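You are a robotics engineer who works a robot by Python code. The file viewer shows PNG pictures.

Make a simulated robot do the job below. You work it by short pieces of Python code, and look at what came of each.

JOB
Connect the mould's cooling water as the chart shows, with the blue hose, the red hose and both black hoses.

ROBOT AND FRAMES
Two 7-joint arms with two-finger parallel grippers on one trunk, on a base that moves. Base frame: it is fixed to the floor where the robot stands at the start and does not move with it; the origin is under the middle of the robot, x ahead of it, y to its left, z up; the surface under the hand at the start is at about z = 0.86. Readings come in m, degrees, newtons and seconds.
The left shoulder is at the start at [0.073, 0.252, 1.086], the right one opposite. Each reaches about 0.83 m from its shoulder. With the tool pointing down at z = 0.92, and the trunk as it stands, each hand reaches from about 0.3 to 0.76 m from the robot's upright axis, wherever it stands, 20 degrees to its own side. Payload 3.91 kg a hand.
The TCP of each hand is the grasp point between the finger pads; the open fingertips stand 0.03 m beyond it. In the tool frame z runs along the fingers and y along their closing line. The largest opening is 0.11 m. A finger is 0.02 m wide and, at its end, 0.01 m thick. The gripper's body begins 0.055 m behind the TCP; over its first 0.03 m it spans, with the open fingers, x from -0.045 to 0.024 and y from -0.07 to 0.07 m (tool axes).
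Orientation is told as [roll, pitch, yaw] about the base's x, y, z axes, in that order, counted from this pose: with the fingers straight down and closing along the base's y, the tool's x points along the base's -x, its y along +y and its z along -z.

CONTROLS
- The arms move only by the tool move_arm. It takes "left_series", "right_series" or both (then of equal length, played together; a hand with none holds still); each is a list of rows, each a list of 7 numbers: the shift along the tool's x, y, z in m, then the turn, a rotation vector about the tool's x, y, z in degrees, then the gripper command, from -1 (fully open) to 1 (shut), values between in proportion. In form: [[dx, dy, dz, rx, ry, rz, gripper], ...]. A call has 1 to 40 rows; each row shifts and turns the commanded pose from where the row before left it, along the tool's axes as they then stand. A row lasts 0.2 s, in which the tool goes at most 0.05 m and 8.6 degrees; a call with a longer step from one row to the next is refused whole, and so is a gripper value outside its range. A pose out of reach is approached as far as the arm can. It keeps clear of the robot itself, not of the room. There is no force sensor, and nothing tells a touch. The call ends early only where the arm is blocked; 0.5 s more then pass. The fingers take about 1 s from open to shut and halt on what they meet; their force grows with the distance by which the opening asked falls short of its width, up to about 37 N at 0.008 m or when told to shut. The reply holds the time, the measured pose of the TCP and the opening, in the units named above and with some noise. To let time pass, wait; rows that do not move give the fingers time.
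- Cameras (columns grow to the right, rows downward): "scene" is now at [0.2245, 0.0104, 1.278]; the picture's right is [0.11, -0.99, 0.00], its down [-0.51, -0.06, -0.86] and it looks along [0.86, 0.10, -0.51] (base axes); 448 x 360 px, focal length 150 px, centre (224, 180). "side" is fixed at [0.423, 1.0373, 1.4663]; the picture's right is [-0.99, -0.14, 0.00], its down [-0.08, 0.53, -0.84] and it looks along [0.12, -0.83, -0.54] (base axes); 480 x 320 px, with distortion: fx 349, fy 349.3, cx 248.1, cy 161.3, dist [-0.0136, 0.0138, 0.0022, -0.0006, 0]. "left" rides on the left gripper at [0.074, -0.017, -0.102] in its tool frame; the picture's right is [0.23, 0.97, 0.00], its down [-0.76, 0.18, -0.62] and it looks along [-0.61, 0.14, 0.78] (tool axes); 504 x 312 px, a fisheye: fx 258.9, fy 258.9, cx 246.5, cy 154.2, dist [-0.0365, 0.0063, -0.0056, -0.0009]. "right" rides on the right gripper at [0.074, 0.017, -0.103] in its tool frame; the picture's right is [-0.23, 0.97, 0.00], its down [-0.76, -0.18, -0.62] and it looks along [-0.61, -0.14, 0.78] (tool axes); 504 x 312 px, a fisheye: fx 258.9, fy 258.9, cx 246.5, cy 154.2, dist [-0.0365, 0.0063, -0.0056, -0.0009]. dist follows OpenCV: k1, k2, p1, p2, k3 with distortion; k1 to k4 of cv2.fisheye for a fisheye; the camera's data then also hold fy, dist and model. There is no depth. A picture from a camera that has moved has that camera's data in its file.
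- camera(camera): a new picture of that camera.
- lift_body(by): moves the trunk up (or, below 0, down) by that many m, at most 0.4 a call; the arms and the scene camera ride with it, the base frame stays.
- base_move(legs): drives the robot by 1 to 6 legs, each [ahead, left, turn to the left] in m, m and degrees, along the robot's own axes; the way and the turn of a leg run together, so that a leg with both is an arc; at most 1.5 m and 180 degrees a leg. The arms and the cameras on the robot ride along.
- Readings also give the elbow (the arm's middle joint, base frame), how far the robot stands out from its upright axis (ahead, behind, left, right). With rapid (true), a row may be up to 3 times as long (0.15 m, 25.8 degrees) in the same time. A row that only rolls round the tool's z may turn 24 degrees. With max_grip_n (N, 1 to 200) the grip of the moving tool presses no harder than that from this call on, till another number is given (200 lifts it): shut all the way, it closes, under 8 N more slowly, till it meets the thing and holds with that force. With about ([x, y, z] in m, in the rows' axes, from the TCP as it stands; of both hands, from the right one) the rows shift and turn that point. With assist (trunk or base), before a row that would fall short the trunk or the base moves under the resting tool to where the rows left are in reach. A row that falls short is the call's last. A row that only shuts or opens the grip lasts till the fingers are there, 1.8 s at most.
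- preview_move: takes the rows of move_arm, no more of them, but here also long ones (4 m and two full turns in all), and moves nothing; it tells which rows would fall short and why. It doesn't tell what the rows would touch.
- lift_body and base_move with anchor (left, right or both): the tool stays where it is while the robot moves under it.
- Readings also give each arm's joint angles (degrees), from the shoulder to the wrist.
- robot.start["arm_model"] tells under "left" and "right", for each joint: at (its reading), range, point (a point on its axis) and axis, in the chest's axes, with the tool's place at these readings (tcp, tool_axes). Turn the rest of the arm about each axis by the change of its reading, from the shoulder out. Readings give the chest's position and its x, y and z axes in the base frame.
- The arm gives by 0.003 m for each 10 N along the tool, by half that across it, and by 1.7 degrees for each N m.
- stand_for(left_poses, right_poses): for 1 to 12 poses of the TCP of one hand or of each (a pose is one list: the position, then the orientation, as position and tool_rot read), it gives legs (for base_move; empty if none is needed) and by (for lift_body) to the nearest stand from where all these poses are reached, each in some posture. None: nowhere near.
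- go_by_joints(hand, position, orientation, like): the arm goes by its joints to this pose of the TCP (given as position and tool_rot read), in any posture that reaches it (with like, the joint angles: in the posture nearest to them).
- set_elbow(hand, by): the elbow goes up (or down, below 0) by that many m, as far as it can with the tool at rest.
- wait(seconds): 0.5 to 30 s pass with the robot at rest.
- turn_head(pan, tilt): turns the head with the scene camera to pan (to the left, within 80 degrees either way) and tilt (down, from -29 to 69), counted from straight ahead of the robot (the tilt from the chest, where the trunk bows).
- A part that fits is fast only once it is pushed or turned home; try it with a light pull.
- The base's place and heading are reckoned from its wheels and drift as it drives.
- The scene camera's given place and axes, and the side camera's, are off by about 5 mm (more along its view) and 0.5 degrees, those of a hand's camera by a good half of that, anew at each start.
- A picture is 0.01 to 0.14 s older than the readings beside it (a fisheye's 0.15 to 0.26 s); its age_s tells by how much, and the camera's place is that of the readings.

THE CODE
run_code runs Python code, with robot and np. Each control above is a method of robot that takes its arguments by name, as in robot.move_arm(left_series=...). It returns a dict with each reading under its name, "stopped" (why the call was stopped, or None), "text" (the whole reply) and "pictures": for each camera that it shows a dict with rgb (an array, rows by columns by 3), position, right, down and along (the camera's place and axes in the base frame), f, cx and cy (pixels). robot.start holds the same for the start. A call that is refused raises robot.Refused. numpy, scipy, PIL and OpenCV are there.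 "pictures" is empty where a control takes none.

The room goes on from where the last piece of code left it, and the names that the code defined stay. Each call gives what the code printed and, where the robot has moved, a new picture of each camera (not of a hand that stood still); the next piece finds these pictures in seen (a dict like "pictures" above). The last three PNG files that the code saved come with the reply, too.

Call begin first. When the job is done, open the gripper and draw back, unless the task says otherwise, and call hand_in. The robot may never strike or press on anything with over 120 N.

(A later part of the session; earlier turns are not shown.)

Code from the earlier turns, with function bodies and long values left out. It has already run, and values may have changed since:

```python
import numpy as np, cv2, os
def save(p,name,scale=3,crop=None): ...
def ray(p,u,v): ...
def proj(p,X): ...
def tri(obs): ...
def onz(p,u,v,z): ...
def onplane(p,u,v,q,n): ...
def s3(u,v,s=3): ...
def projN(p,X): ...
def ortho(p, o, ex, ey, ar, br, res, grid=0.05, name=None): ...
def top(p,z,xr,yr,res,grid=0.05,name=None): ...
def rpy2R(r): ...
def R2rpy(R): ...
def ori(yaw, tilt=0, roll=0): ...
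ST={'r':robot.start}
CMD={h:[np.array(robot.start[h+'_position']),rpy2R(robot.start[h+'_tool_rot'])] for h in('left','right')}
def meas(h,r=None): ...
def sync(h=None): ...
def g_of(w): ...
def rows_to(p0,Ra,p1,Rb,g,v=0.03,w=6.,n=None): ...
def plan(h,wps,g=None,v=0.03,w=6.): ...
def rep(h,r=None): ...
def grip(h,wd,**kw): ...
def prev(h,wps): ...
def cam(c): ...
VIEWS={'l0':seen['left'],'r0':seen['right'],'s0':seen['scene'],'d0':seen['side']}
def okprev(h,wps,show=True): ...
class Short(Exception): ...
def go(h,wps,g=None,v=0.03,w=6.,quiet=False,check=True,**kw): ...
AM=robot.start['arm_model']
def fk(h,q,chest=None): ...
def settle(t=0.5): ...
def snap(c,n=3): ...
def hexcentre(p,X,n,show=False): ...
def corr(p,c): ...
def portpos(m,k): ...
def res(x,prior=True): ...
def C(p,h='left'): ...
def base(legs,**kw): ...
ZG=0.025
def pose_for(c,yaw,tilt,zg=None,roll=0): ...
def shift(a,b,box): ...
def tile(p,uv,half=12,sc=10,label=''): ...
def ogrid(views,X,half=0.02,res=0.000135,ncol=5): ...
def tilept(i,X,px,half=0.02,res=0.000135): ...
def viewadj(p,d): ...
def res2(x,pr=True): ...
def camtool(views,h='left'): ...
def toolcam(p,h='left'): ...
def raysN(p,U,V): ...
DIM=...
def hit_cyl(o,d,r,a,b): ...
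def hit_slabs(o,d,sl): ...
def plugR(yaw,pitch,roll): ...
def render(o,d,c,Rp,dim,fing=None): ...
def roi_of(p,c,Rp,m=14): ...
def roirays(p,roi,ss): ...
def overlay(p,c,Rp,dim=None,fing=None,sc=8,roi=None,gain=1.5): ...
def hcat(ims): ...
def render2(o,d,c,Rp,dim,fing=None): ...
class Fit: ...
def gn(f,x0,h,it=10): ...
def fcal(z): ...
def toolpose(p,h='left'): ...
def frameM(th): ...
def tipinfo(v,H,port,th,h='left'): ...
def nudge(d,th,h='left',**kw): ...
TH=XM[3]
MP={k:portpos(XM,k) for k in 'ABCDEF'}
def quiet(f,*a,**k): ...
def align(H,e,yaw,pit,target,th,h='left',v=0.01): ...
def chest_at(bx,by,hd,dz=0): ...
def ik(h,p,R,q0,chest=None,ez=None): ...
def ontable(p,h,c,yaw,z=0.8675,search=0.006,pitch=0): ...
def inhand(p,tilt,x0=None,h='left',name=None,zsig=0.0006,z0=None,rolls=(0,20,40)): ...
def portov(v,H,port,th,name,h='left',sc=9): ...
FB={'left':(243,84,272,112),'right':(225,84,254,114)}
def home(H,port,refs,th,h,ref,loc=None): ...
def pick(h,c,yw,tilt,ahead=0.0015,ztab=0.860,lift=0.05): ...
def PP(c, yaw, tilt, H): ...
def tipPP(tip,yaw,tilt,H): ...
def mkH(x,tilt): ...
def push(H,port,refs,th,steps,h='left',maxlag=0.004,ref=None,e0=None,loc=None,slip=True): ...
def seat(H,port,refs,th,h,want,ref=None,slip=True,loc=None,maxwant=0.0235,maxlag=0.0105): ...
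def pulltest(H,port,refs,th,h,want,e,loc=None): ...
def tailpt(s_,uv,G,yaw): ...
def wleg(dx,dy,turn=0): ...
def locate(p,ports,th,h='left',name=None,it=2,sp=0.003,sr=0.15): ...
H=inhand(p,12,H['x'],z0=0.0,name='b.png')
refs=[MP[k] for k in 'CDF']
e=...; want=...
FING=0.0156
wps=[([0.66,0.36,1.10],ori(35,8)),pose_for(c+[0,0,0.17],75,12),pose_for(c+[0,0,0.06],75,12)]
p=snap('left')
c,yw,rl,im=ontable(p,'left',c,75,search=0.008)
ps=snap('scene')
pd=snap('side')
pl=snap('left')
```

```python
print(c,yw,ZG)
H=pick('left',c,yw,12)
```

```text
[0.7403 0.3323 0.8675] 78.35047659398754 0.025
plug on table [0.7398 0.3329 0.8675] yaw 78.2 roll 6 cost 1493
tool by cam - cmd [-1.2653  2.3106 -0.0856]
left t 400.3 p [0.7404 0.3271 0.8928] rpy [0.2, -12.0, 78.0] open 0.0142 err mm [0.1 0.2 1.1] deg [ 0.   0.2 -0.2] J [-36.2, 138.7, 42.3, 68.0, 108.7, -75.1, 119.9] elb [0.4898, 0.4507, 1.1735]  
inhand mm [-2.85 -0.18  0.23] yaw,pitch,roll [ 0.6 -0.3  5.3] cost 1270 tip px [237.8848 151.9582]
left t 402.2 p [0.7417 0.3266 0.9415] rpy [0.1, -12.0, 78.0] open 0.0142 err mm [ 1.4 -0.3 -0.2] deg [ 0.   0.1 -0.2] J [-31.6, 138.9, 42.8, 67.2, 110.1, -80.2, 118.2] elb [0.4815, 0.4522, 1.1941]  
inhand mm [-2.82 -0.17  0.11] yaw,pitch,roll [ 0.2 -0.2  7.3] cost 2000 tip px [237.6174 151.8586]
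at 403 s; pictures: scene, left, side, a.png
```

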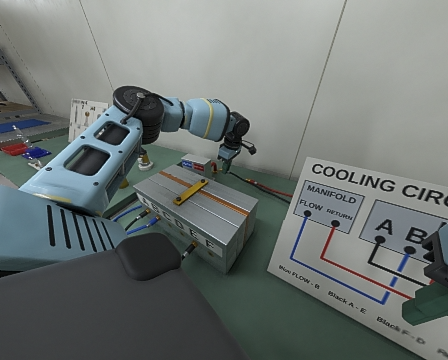

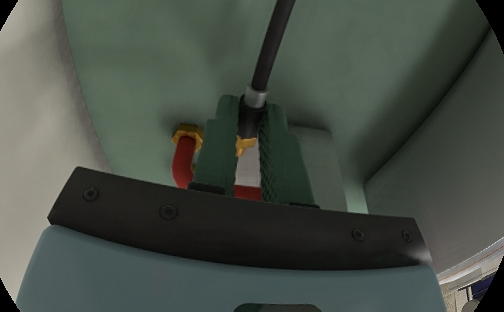

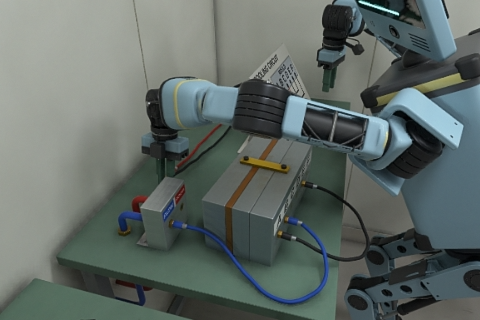

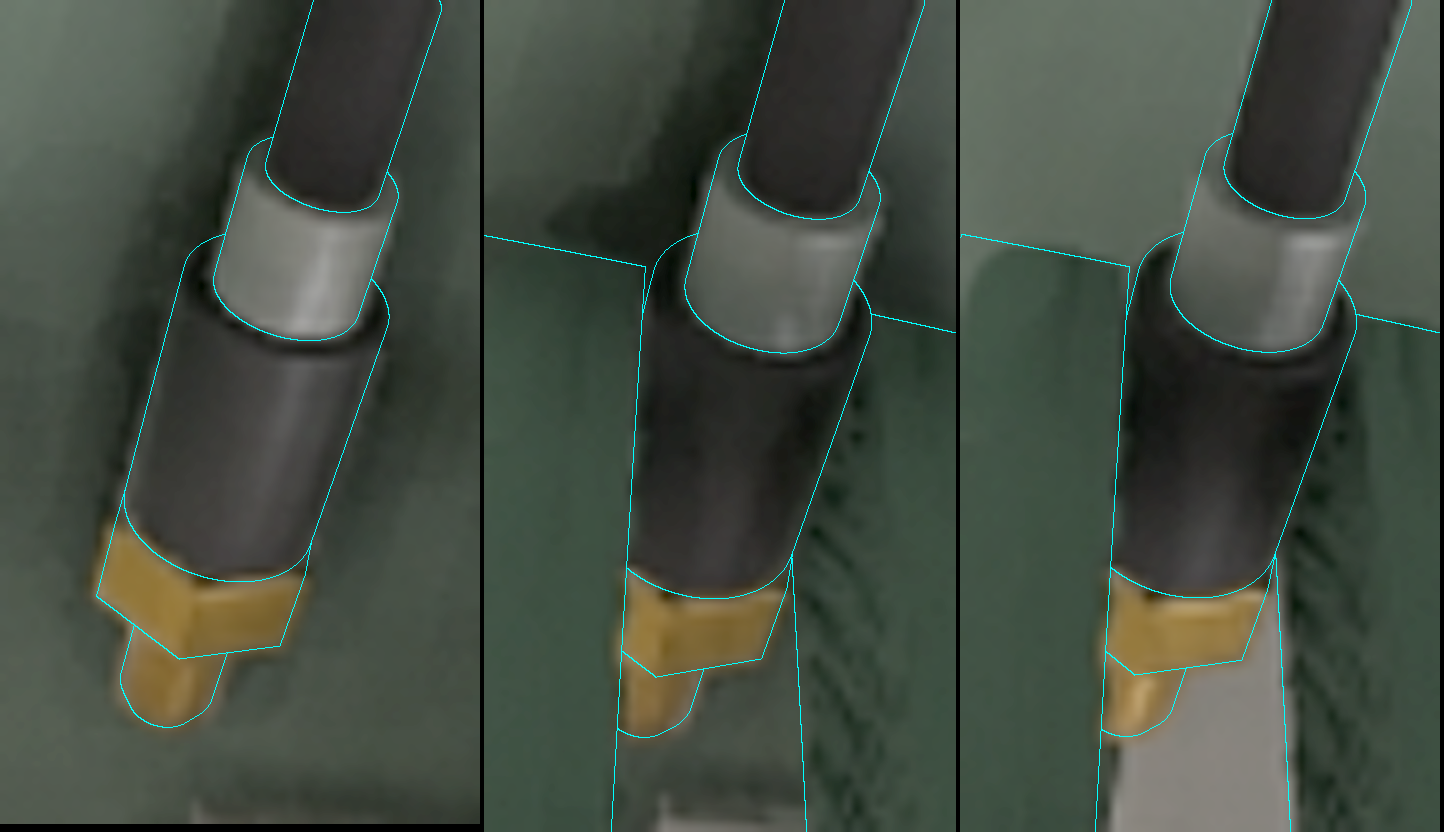

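```python
Hk=H
go('left',[PP([0.735,0.335,1.04],78,12,H),PP([0.715,0.44,1.12],78,12,H)],v=0.02)
ps=snap('scene'); pd=snap('side'); pl=snap('left')
save(ps,'a.png',4,(130,90,350,270)); save(pd,'b.png',3,(80,20,400,260)); save(pl,'c.png',2)
```

```text
left t 405.9 p [0.7135 0.4398 1.1456] rpy [0.2, -12.0, 78.0] open 0.0142 err mm [-0.8  2.1  1.3] deg [0.  0.2 0. ] J [-8.7, 132.8, 40.9, 59.8, 109.2, -102.9, 101.3] elb [0.4225, 0.5061, 1.2632]
at 408 s; pictures: scene, left, side, a.png, b.png, c.png
```

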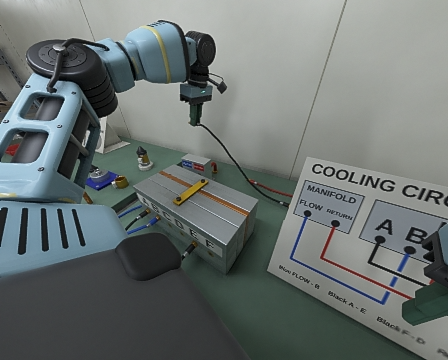

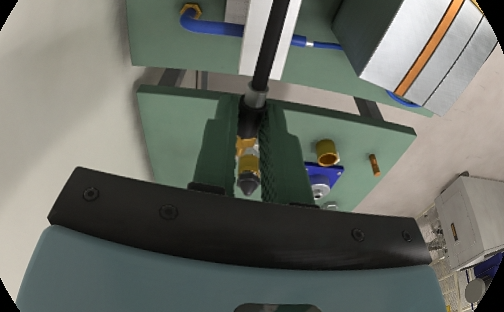

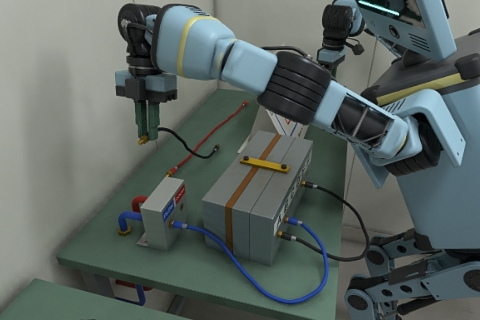

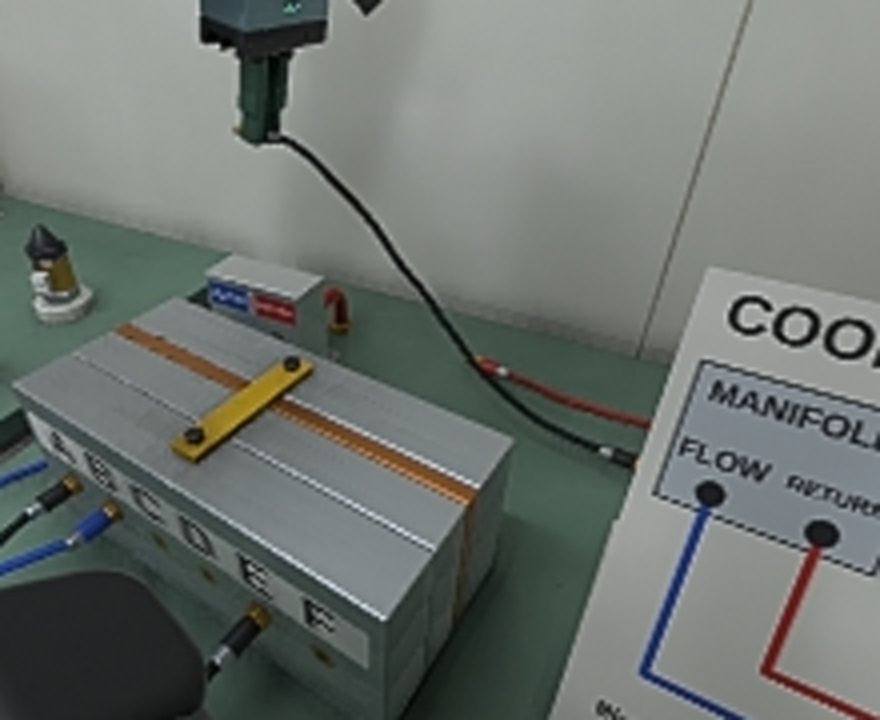

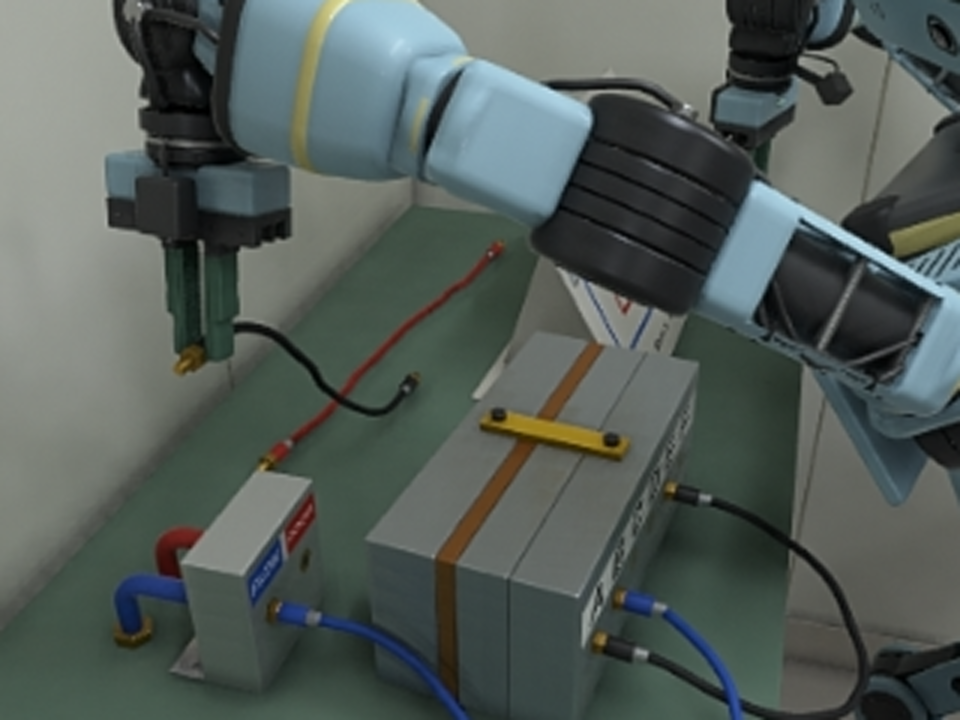

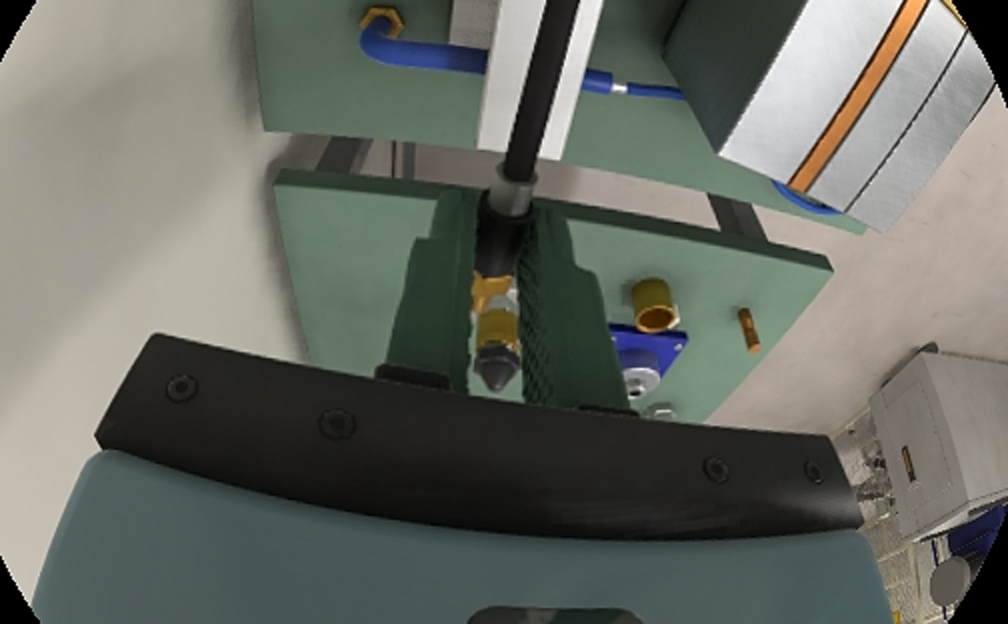

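```python
wps=[PP([0.70,0.38,1.24],50,30,H),PP([0.66,0.31,1.38],12,55,H),PP([0.62,0.27,1.50],-14,75,H),PP([0.50,0.23,1.53],-20,75,H)]
print(okprev('left',wps))
print(AM['left']['range'])
q=np.array(ST['r']['left_joint angles'],float)
for p_,R_ in wps:
    q,er,pts=ik('left',p_,R_,q); print(np.round(q),round(er,3),'elb',pts[3],'wr',pts[5])
print(ST['r']['right_joint angles'],AM['right']['range'])
print(ST['r']['text'])
```

```text
True
[[-66.0, 170.0], [-23.0, 147.0], [-147.0, 147.0], [2.0, 144.0], [-164.0, 164.0], [-115.0, 115.0], [-172.0, 172.0]]
[  -6.  140.   57.   64.   91. -110.   82.] 0.0 elb [0.4125 0.4736 1.2978] wr [0.6325 0.2998 1.4269]
[  8. 140.  65.  79.  82. -97.  58.] 0.0 elb [0.3617 0.4965 1.3339] wr [0.4898 0.274  1.5051]
[ 13. 137.  74.  79.  83. -79.  41.] 0.0 elb [0.3402 0.5195 1.3364] wr [0.4199 0.3201 1.5581]
[ 19. 142.  82.  83.  90. -88.  45.] 0.0 elb [0.3055 0.5103 1.3615] wr [0.3062 0.3007 1.5881]
[145.9, 28.2, -84.6, 114.7, -62.2, 95.7, -90.8] [[-66.0, 170.0], [-23.0, 147.0], [-147.0, 147.0], [2.0, 144.0], [-164.0, 164.0], [-115.0, 115.0], [-172.0, 172.0]]
time: 407.5
left_position: [0.7133, 0.4394, 1.1454]
left_tool_rot: [0.2, -12.1, 78.0]
left_opening: 0.0142
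left_joint angles: [-8.7, 132.8, 40.9, 60.0, 109.2, -102.9, 101.4]
left_elbow: [0.4225, 0.5061, 1.2632]
right_position: [0.3163, -0.0617, 1.0809]
right_tool_rot: [0.2, -0.1, -24.9]
right_opening: 0.0325
right_joint angles: [145.9, 28.2, -84.6, 114.7, -62.2, 95.7, -90.8]
right_elbow: [0.16, -0.3246, 1.2231]
trunk travel left (down, up): [-0.353, 0.161]
robot x, y, heading: [0.0016, 0.1688, -24.5]
stands out: [0.597, 0.305, 0.576, 0.444]
chest position: [0.0526, 0.147, 1.0991]
chest axes: [[0.783, -0.3607, -0.5068], [0.4184, 0.9083, 0.0], [0.4603, -0.212, 0.8621]]
head pan, tilt: [45.0, 36.1]
at 408 s; pictures: scene, side
```

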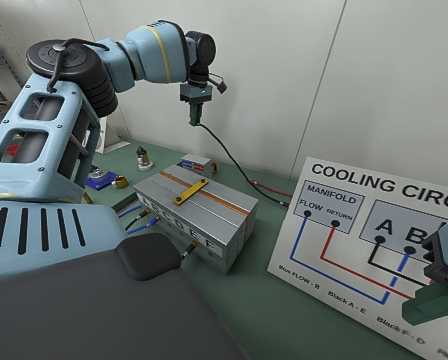

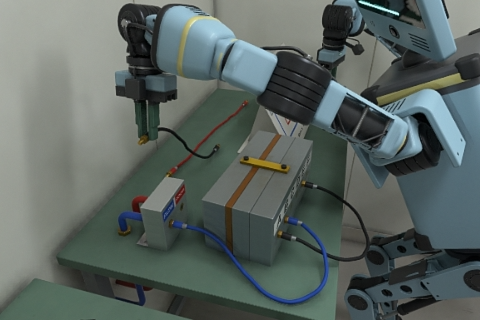

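```python
go('left',wps[:2],v=0.018,w=4)
settle(0.5)
ps=snap('scene',1); pd=snap('side',1)
save(ps,'a.png',3,(110,0,350,270)); save(pd,'b.png',3,(80,0,400,260))
```

```text
left t 412.2 p [0.6409 0.3069 1.3968] rpy [-0.7, -55.2, 12.7] open 0.0142 err mm [-1.1  0.5  0.6] deg [-0.3 -0.3  0.1] J [14.6, 142.6, 52.7, 79.7, 89.6, -90.4, 59.2] elb [0.3355, 0.4934, 1.351]
at 414 s; pictures: scene, left, side, a.png, b.png
```

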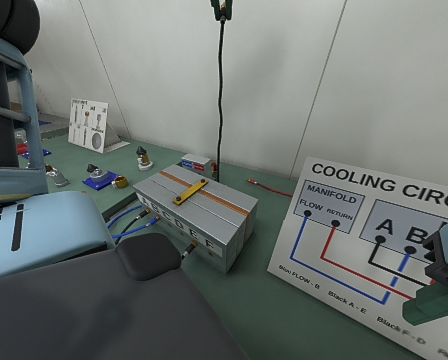

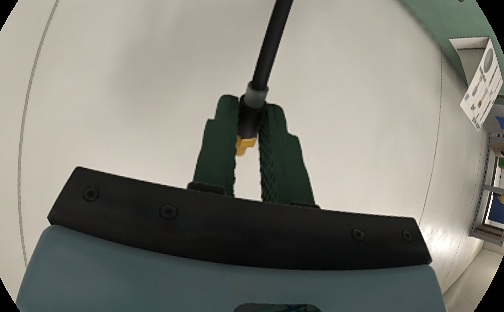

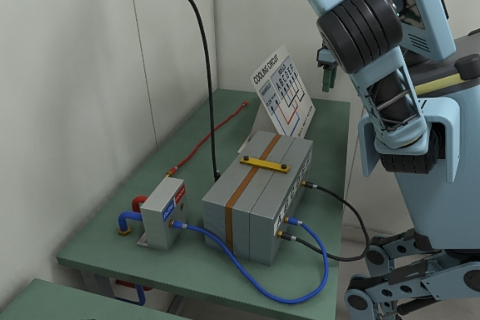

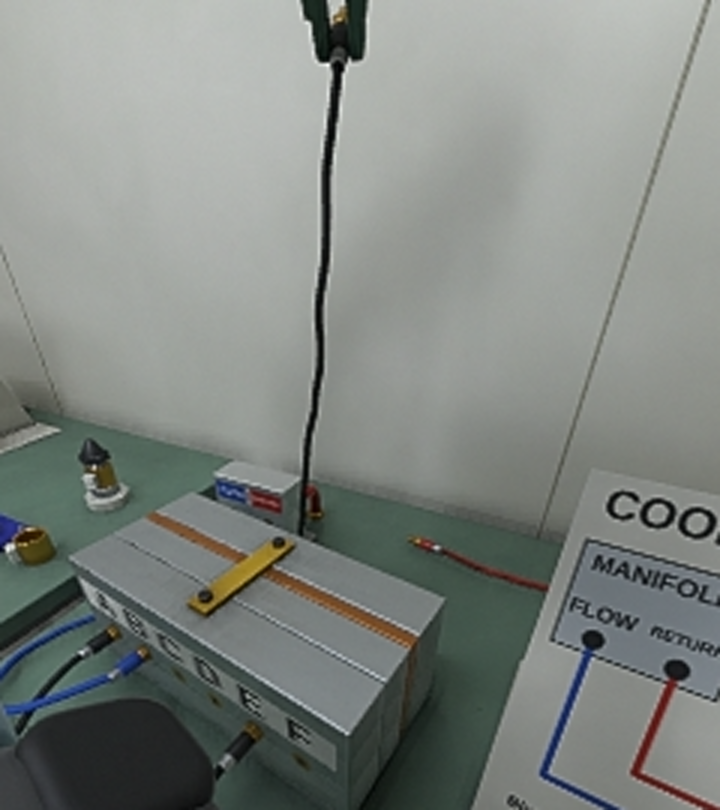

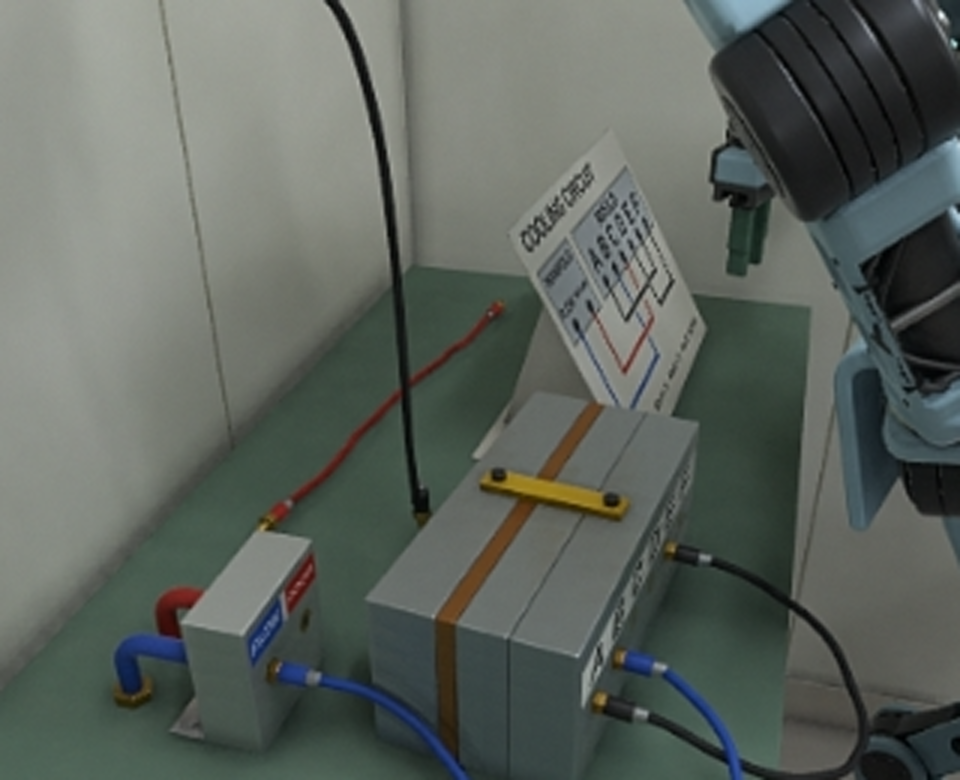

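```python
go('left',[PP([0.65,0.28,1.53],-10,72,H)],v=0.018,w=4)
go('left',[PP([0.53,0.225,1.545],-20,75,H)],v=0.012,w=4)
settle(2)
ps=snap('scene',1); pd=snap('side',1)
save(ps,'a.png',5,(150,120,310,270)); save(pd,'b.png',6,(190,70,350,210))
```

```text
left t 417.0 p [0.6279 0.2851 1.5396] rpy [0.2, -72.4, -10.2] open 0.0142 err mm [-0.2  1.1 -0.5] deg [-0.  -0.4 -0. ] J [15.7, 146.5, 62.4, 61.5, 92.4, -75.4, 32.9] elb [0.3237, 0.4785, 1.3681]  
left t 420.0 p [0.5081 0.2344 1.5542] rpy [-0.6, -75.1, -19.4] open 0.0142 err mm [-0.6  1.5  0.3] deg [-0.2 -0.   0. ] J [24.0, 145.6, 69.0, 75.2, 97.4, -79.0, 40.4] elb [0.285, 0.4989, 1.3748]
at 424 s; pictures: scene, left, side, a.png, b.png
```

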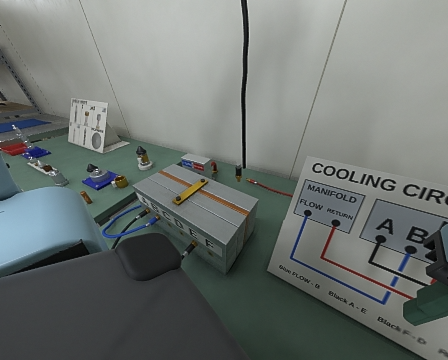

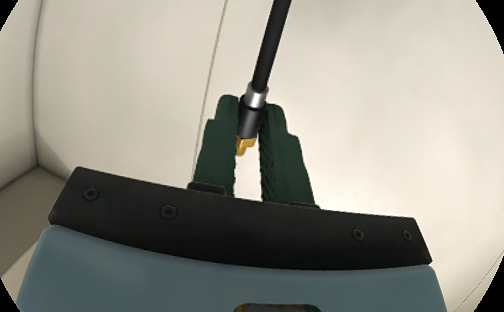

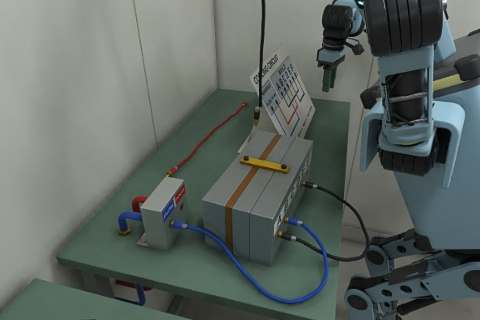

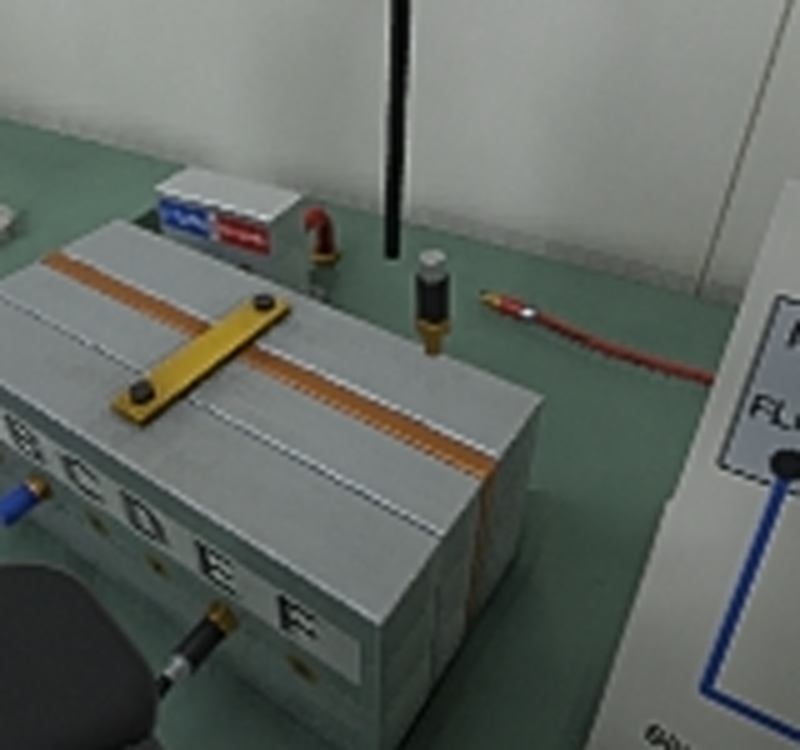

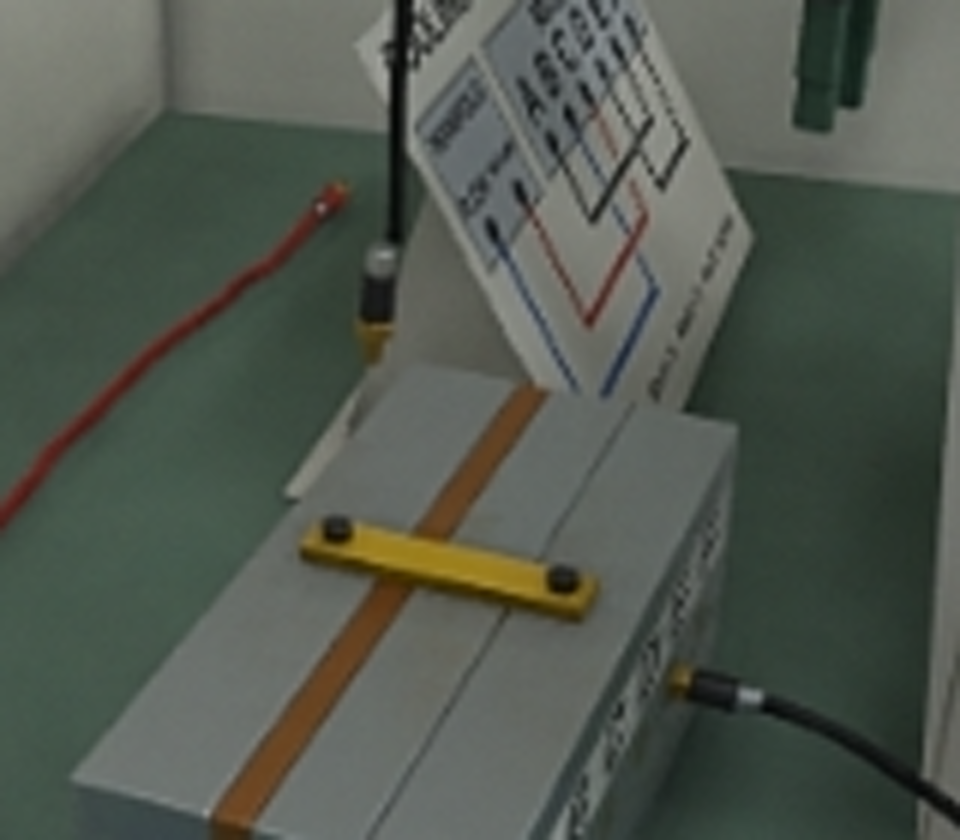

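```python
settle(4)
ims=[];ims2=[]
for i in range(8):
    p=cam('scene'); ims.append(cv2.resize(p['rgb'][140:200,215:260],None,fx=5,fy=5,interpolation=cv2.INTER_CUBIC))
    p=cam('side'); ims2.append(cv2.resize(p['rgb'][80:140,235:280],None,fx=5,fy=5,interpolation=cv2.INTER_CUBIC))
save(np.vstack([np.hstack(ims),np.hstack(ims2)]),'a.png',1)
```

```text
at 433 s; pictures: scene, side, a.png
```

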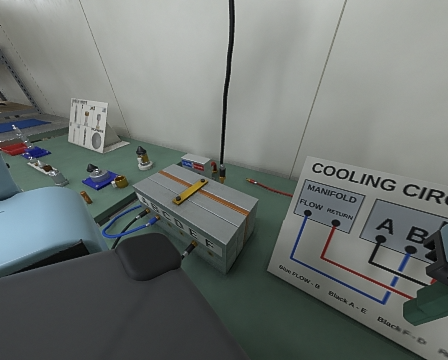

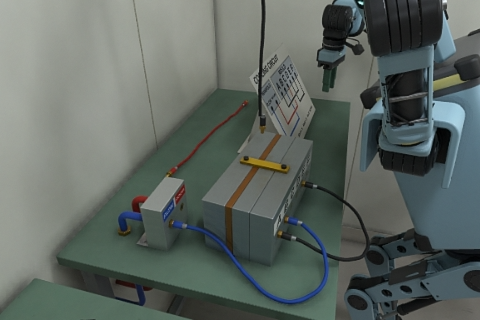

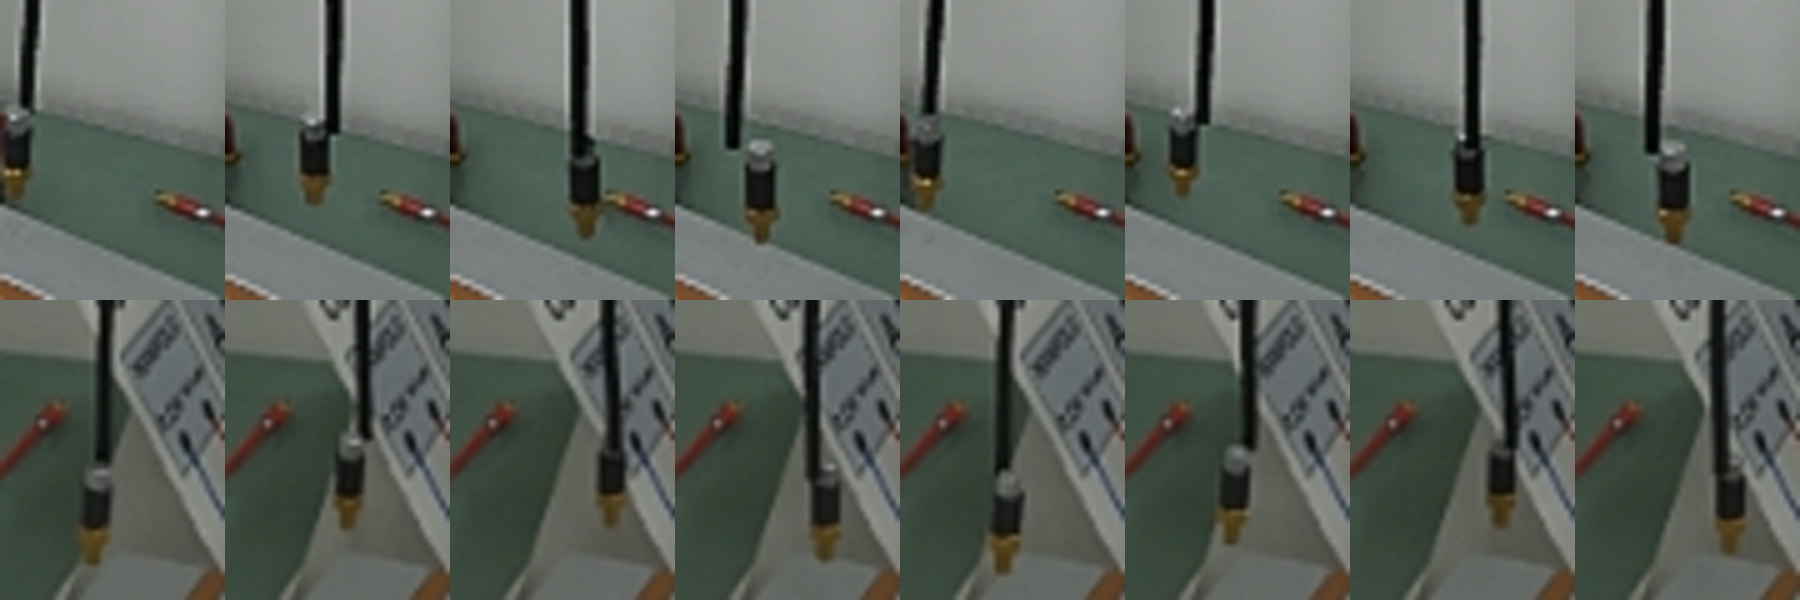

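```python
ps=cam('scene'); pd=cam('side')
X,er=tri([(ps,230.6,184),(pd,261,129.6)]); print(X,er)
def heldc(h='left',H=None):
    H=H or Hk; return CMD[h][0]+CMD[h][1]@H['c']
c0=heldc(); print(c0)
tgt=np.array([0.495,0.235,1.0])
d=tgt-X; print(d)
go('left',[PP(c0+[d[0],d[1],0],-20,75,H)],v=0.004)
go('left',[PP(c0+d+[0,0,-0.004],-20,75,H)],v=0.005)
settle(2)
ps=snap('scene',1); pd=snap('side',1)
save(ps,'a.png',5,(150,120,310,270)); save(pd,'b.png',6,(190,70,350,210))
```

```text
[0.4994 0.2337 1.0422] [0.0048, 0.0048]
[0.53  0.225 1.545]
[-0.0044  0.0013 -0.0422]
left t 436.4 p [0.5035 0.2352 1.5539] rpy [-0.6, -75.2, -19.5] open 0.0142 err mm [-0.8  0.9 -0. ] deg [-0.2 -0.1 -0.1] J [24.5, 145.4, 69.0, 75.9, 97.5, -79.3, 40.7] elb [0.2807, 0.5033, 1.3782]  
left t 439.0 p [0.504  0.2364 1.5066] rpy [-0.6, -75.2, -19.5] open 0.0142 err mm [-0.3  2.1 -1.1] deg [-0.2 -0.1 -0.1] J [25.8, 139.6, 67.0, 89.3, 95.0, -77.1, 48.3] elb [0.2868, 0.5286, 1.3574]
at 442 s; pictures: scene, left, side, a.png, b.png
```

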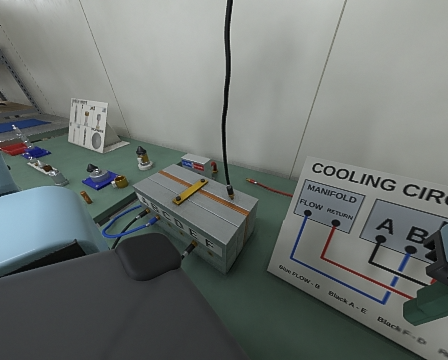

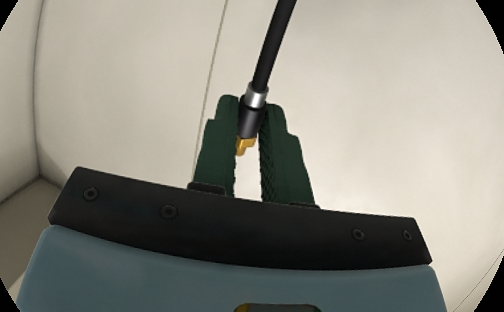

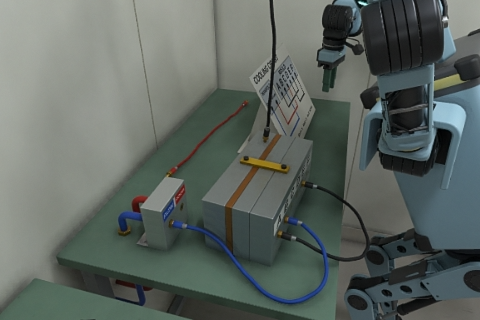

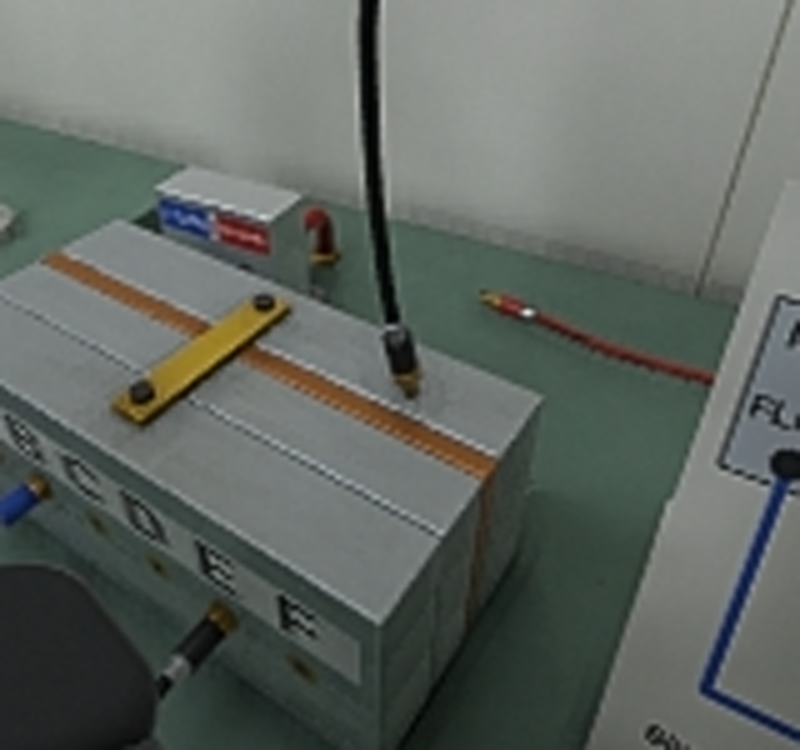

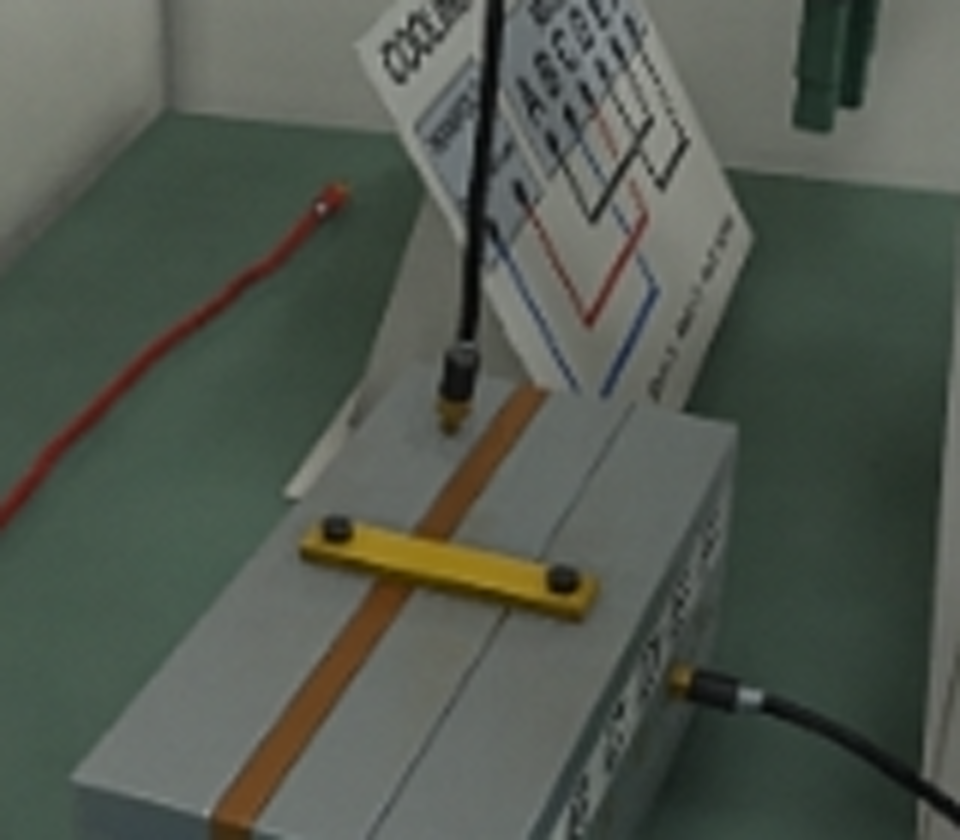

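```python
go('left',[PP([0.49,0.235,1.445],-20,68,H)],v=0.008)
base([wleg(-0.07,0.02)])
go('left',[PP([0.42,0.27,1.37],-15,55,H)],v=0.01,w=3)
base([wleg(-0.07,0.02)])
ps=snap('scene',1); pd=snap('side',1)
save(ps,'a.png',4,(130,60,330,270)); save(pd,'b.png',4,(170,0,420,210))
```

```text
left t 444.1 p [0.4689 0.2453 1.4558] rpy [0.2, -68.5, -20.0] open 0.0142 err mm [-0.9  2.8 -0.8] deg [-0.1 -0.5  0.2] J [28.3, 135.3, 68.1, 99.6, 99.5, -83.5, 53.3] elb [0.2818, 0.5546, 1.3415]  
base [-0.0656, 0.1871, -24.8] chest [-0.0174, 0.1662, 1.0988] L [0.3985, 0.2646, 1.4563] R [0.2462, -0.0401, 1.0801] [0.0936, -0.3009, 1.2242]
left t 448.5 p [0.4022 0.2766 1.3843] rpy [0.2, -54.9, -15.2] open 0.0142 err mm [-0.1  1.7 -1.9] deg [ 0.1  0.1 -0. ] J [27.9, 133.9, 64.2, 104.9, 106.4, -90.1, 58.3] elb [0.2202, 0.5811, 1.3397]  
base [-0.1342, 0.2089, -24.3] chest [-0.0846, 0.1859, 1.0979] L [0.3343, 0.2957, 1.3858] R [0.1786, -0.0212, 1.0807] [0.0252, -0.284, 1.2215]
at 451 s; pictures: scene, right, left, side, a.png, b.png
```

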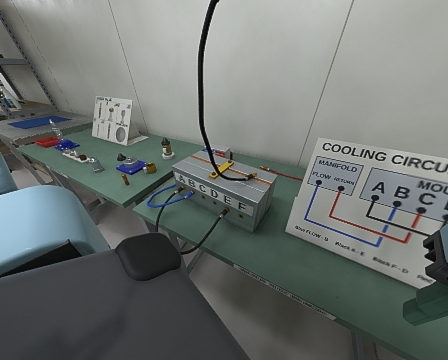

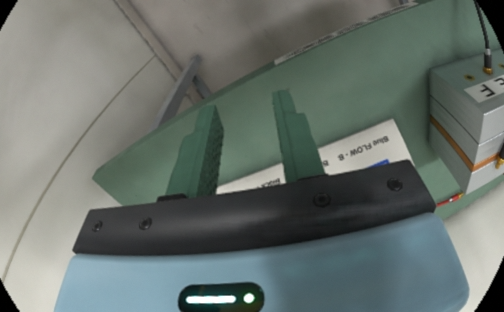

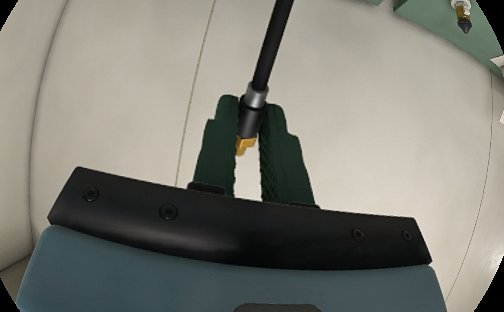

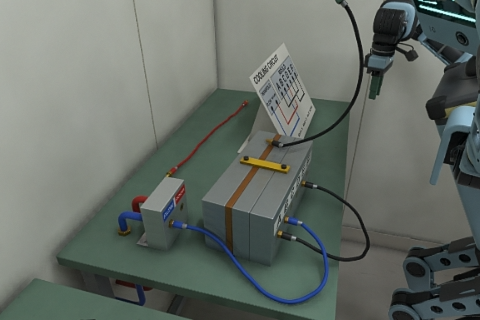

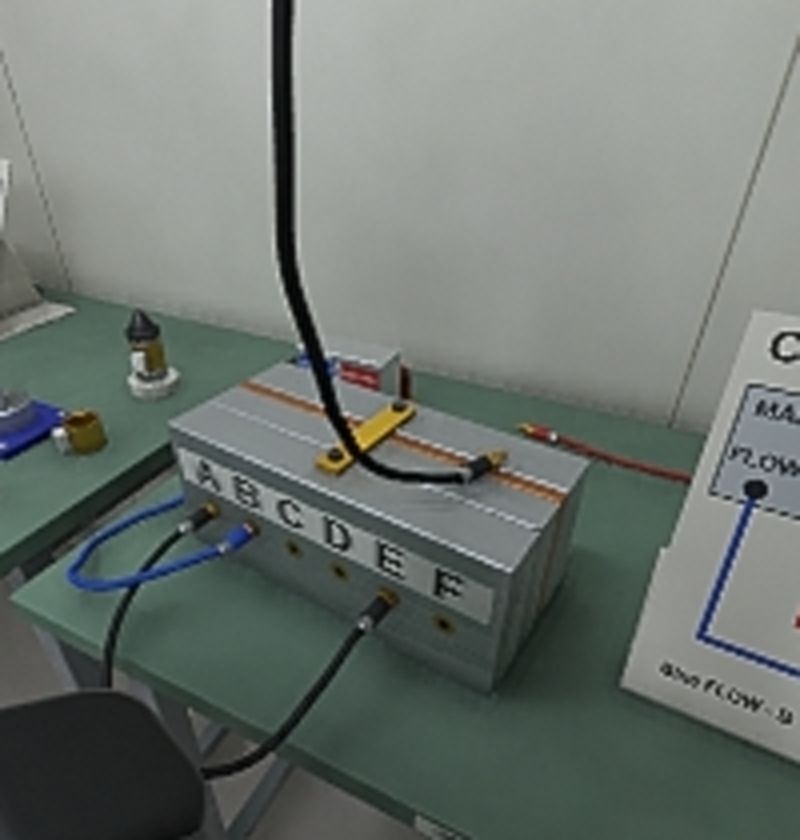

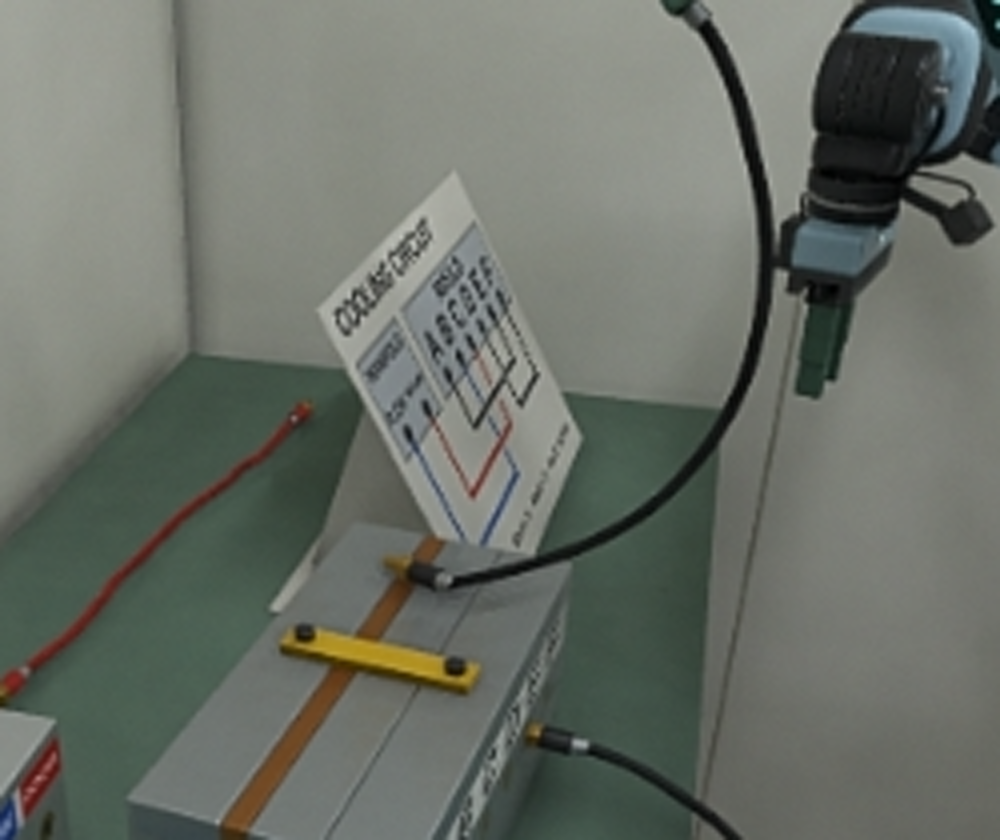

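```python
go('left',[PP([0.335,0.33,1.22],-10,38,H)],v=0.01,w=3)
base([wleg(-0.003,-0.012,12)])
print(heldc())
ps=snap('scene',1); pd=snap('side',1)
save(ps,'a.png',4,(130,60,330,270)); save(pd,'b.png',4,(200,0,450,260))
```

```text
left t 455.0 p [0.3217 0.3324 1.241 ] rpy [0.0, -37.8, -10.0] open 0.0142 err mm [-0.7  0.   0.2] deg [0.  0.2 0. ] J [27.6, 122.2, 57.2, 124.6, 112.0, -93.6, 70.0] elb [0.1726, 0.6396, 1.2874]  
base [-0.1395, 0.1954, -12.6] chest [-0.0821, 0.1844, 1.0983] L [0.2842, 0.411, 1.2411] R [0.2182, 0.0372, 1.0797] [0.1196, -0.2539, 1.2216]
[0.297  0.4112 1.2203]
at 458 s; pictures: scene, right, left, side, a.png, b.png
```

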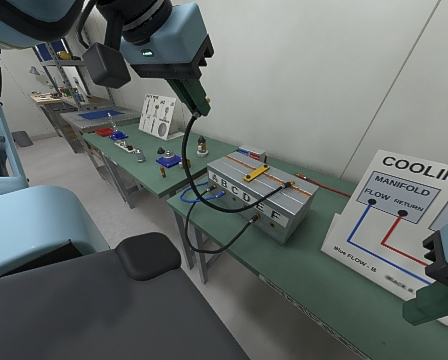

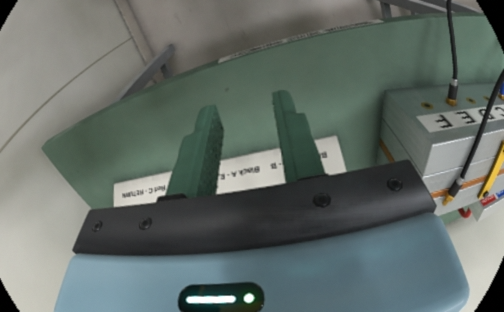

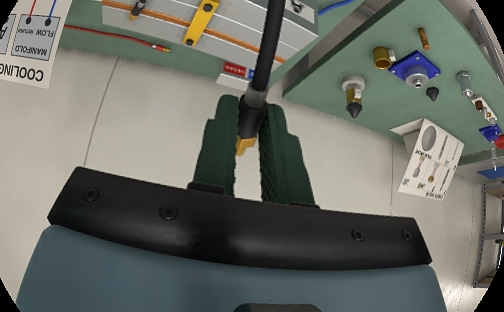

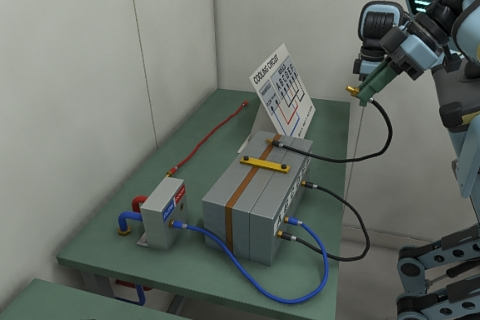

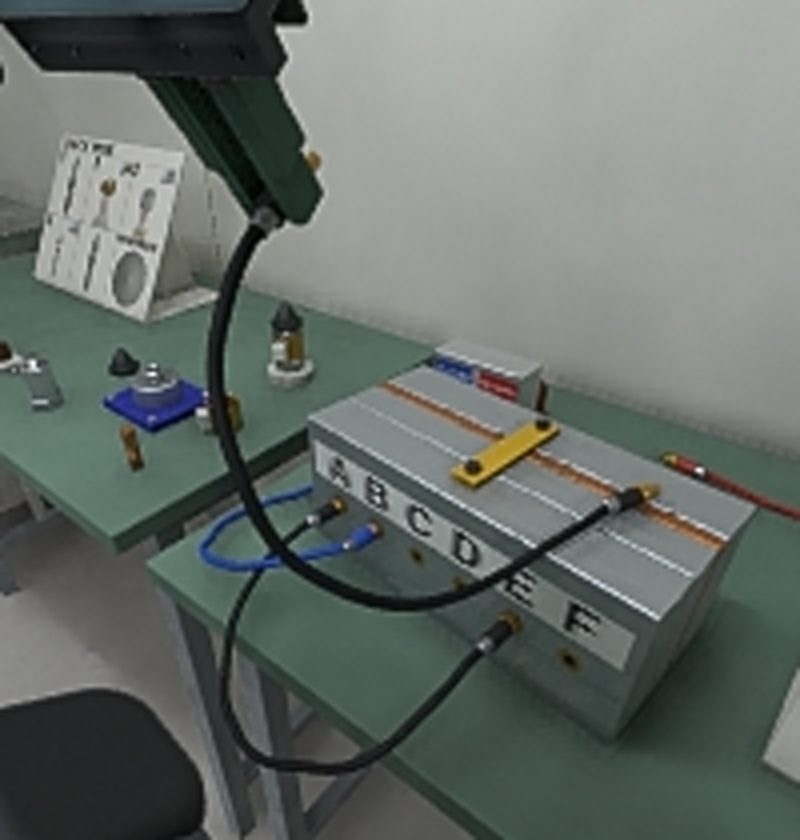

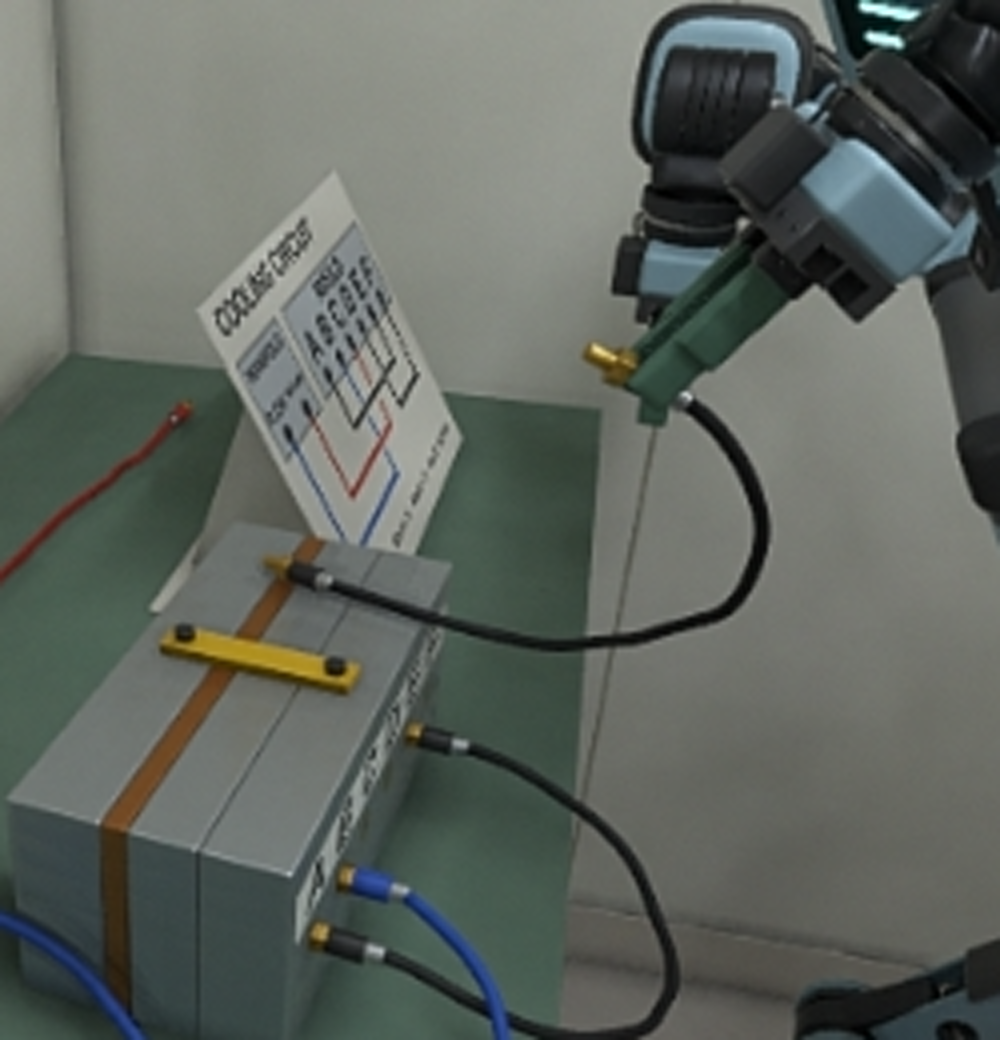

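```python
go('left',[PP([0.31,0.47,1.12],10,22,H)],v=0.01,w=3)
b=ST['r']['robot x, y, heading']
base([wleg(-0.11-b[0],0.22-b[1],0-b[2])],anchor='left')
rep('left')
r=robot.turn_head(pan=10,tilt=30); 
ps=snap('scene',2); pd=snap('side',2)
save(ps,'a.png',4,(130,90,330,270)); save(pd,'b.png',4,(200,40,450,260))
im=top(ps,1.0075,(0.34,0.60),(0.12,0.40),0.0005,name='c.png')
```

```text
left t 460.8 p [0.303  0.4703 1.1436] rpy [0.1, -22.1, 9.8] open 0.0142 err mm [-0.5  1.3  0. ] deg [ 0.1 -0.1 -0.2] J [24.1, 111.0, 45.6, 127.8, 109.6, -98.0, 71.3] elb [0.0906, 0.7173, 1.2228]  
base [-0.1093, 0.2222, 0.1] chest [-0.0543, 0.2239, 1.1003] L [0.3034, 0.4685, 1.1439] R [0.2698, 0.1439, 1.0809] [0.2392, -0.1608, 1.226]
left t 463.7 p [0.3034 0.4685 1.1439] rpy [0.3, -22.0, 10.1] open 0.0142 err mm [0. 0. 0.] deg [0. 0. 0.] J [11.3, 131.5, 53.3, 123.7, 115.7, -80.7, 71.4] elb [0.0596, 0.7107, 1.308]
at 466 s; pictures: scene, right, left, side, a.png, b.png, c.png
```

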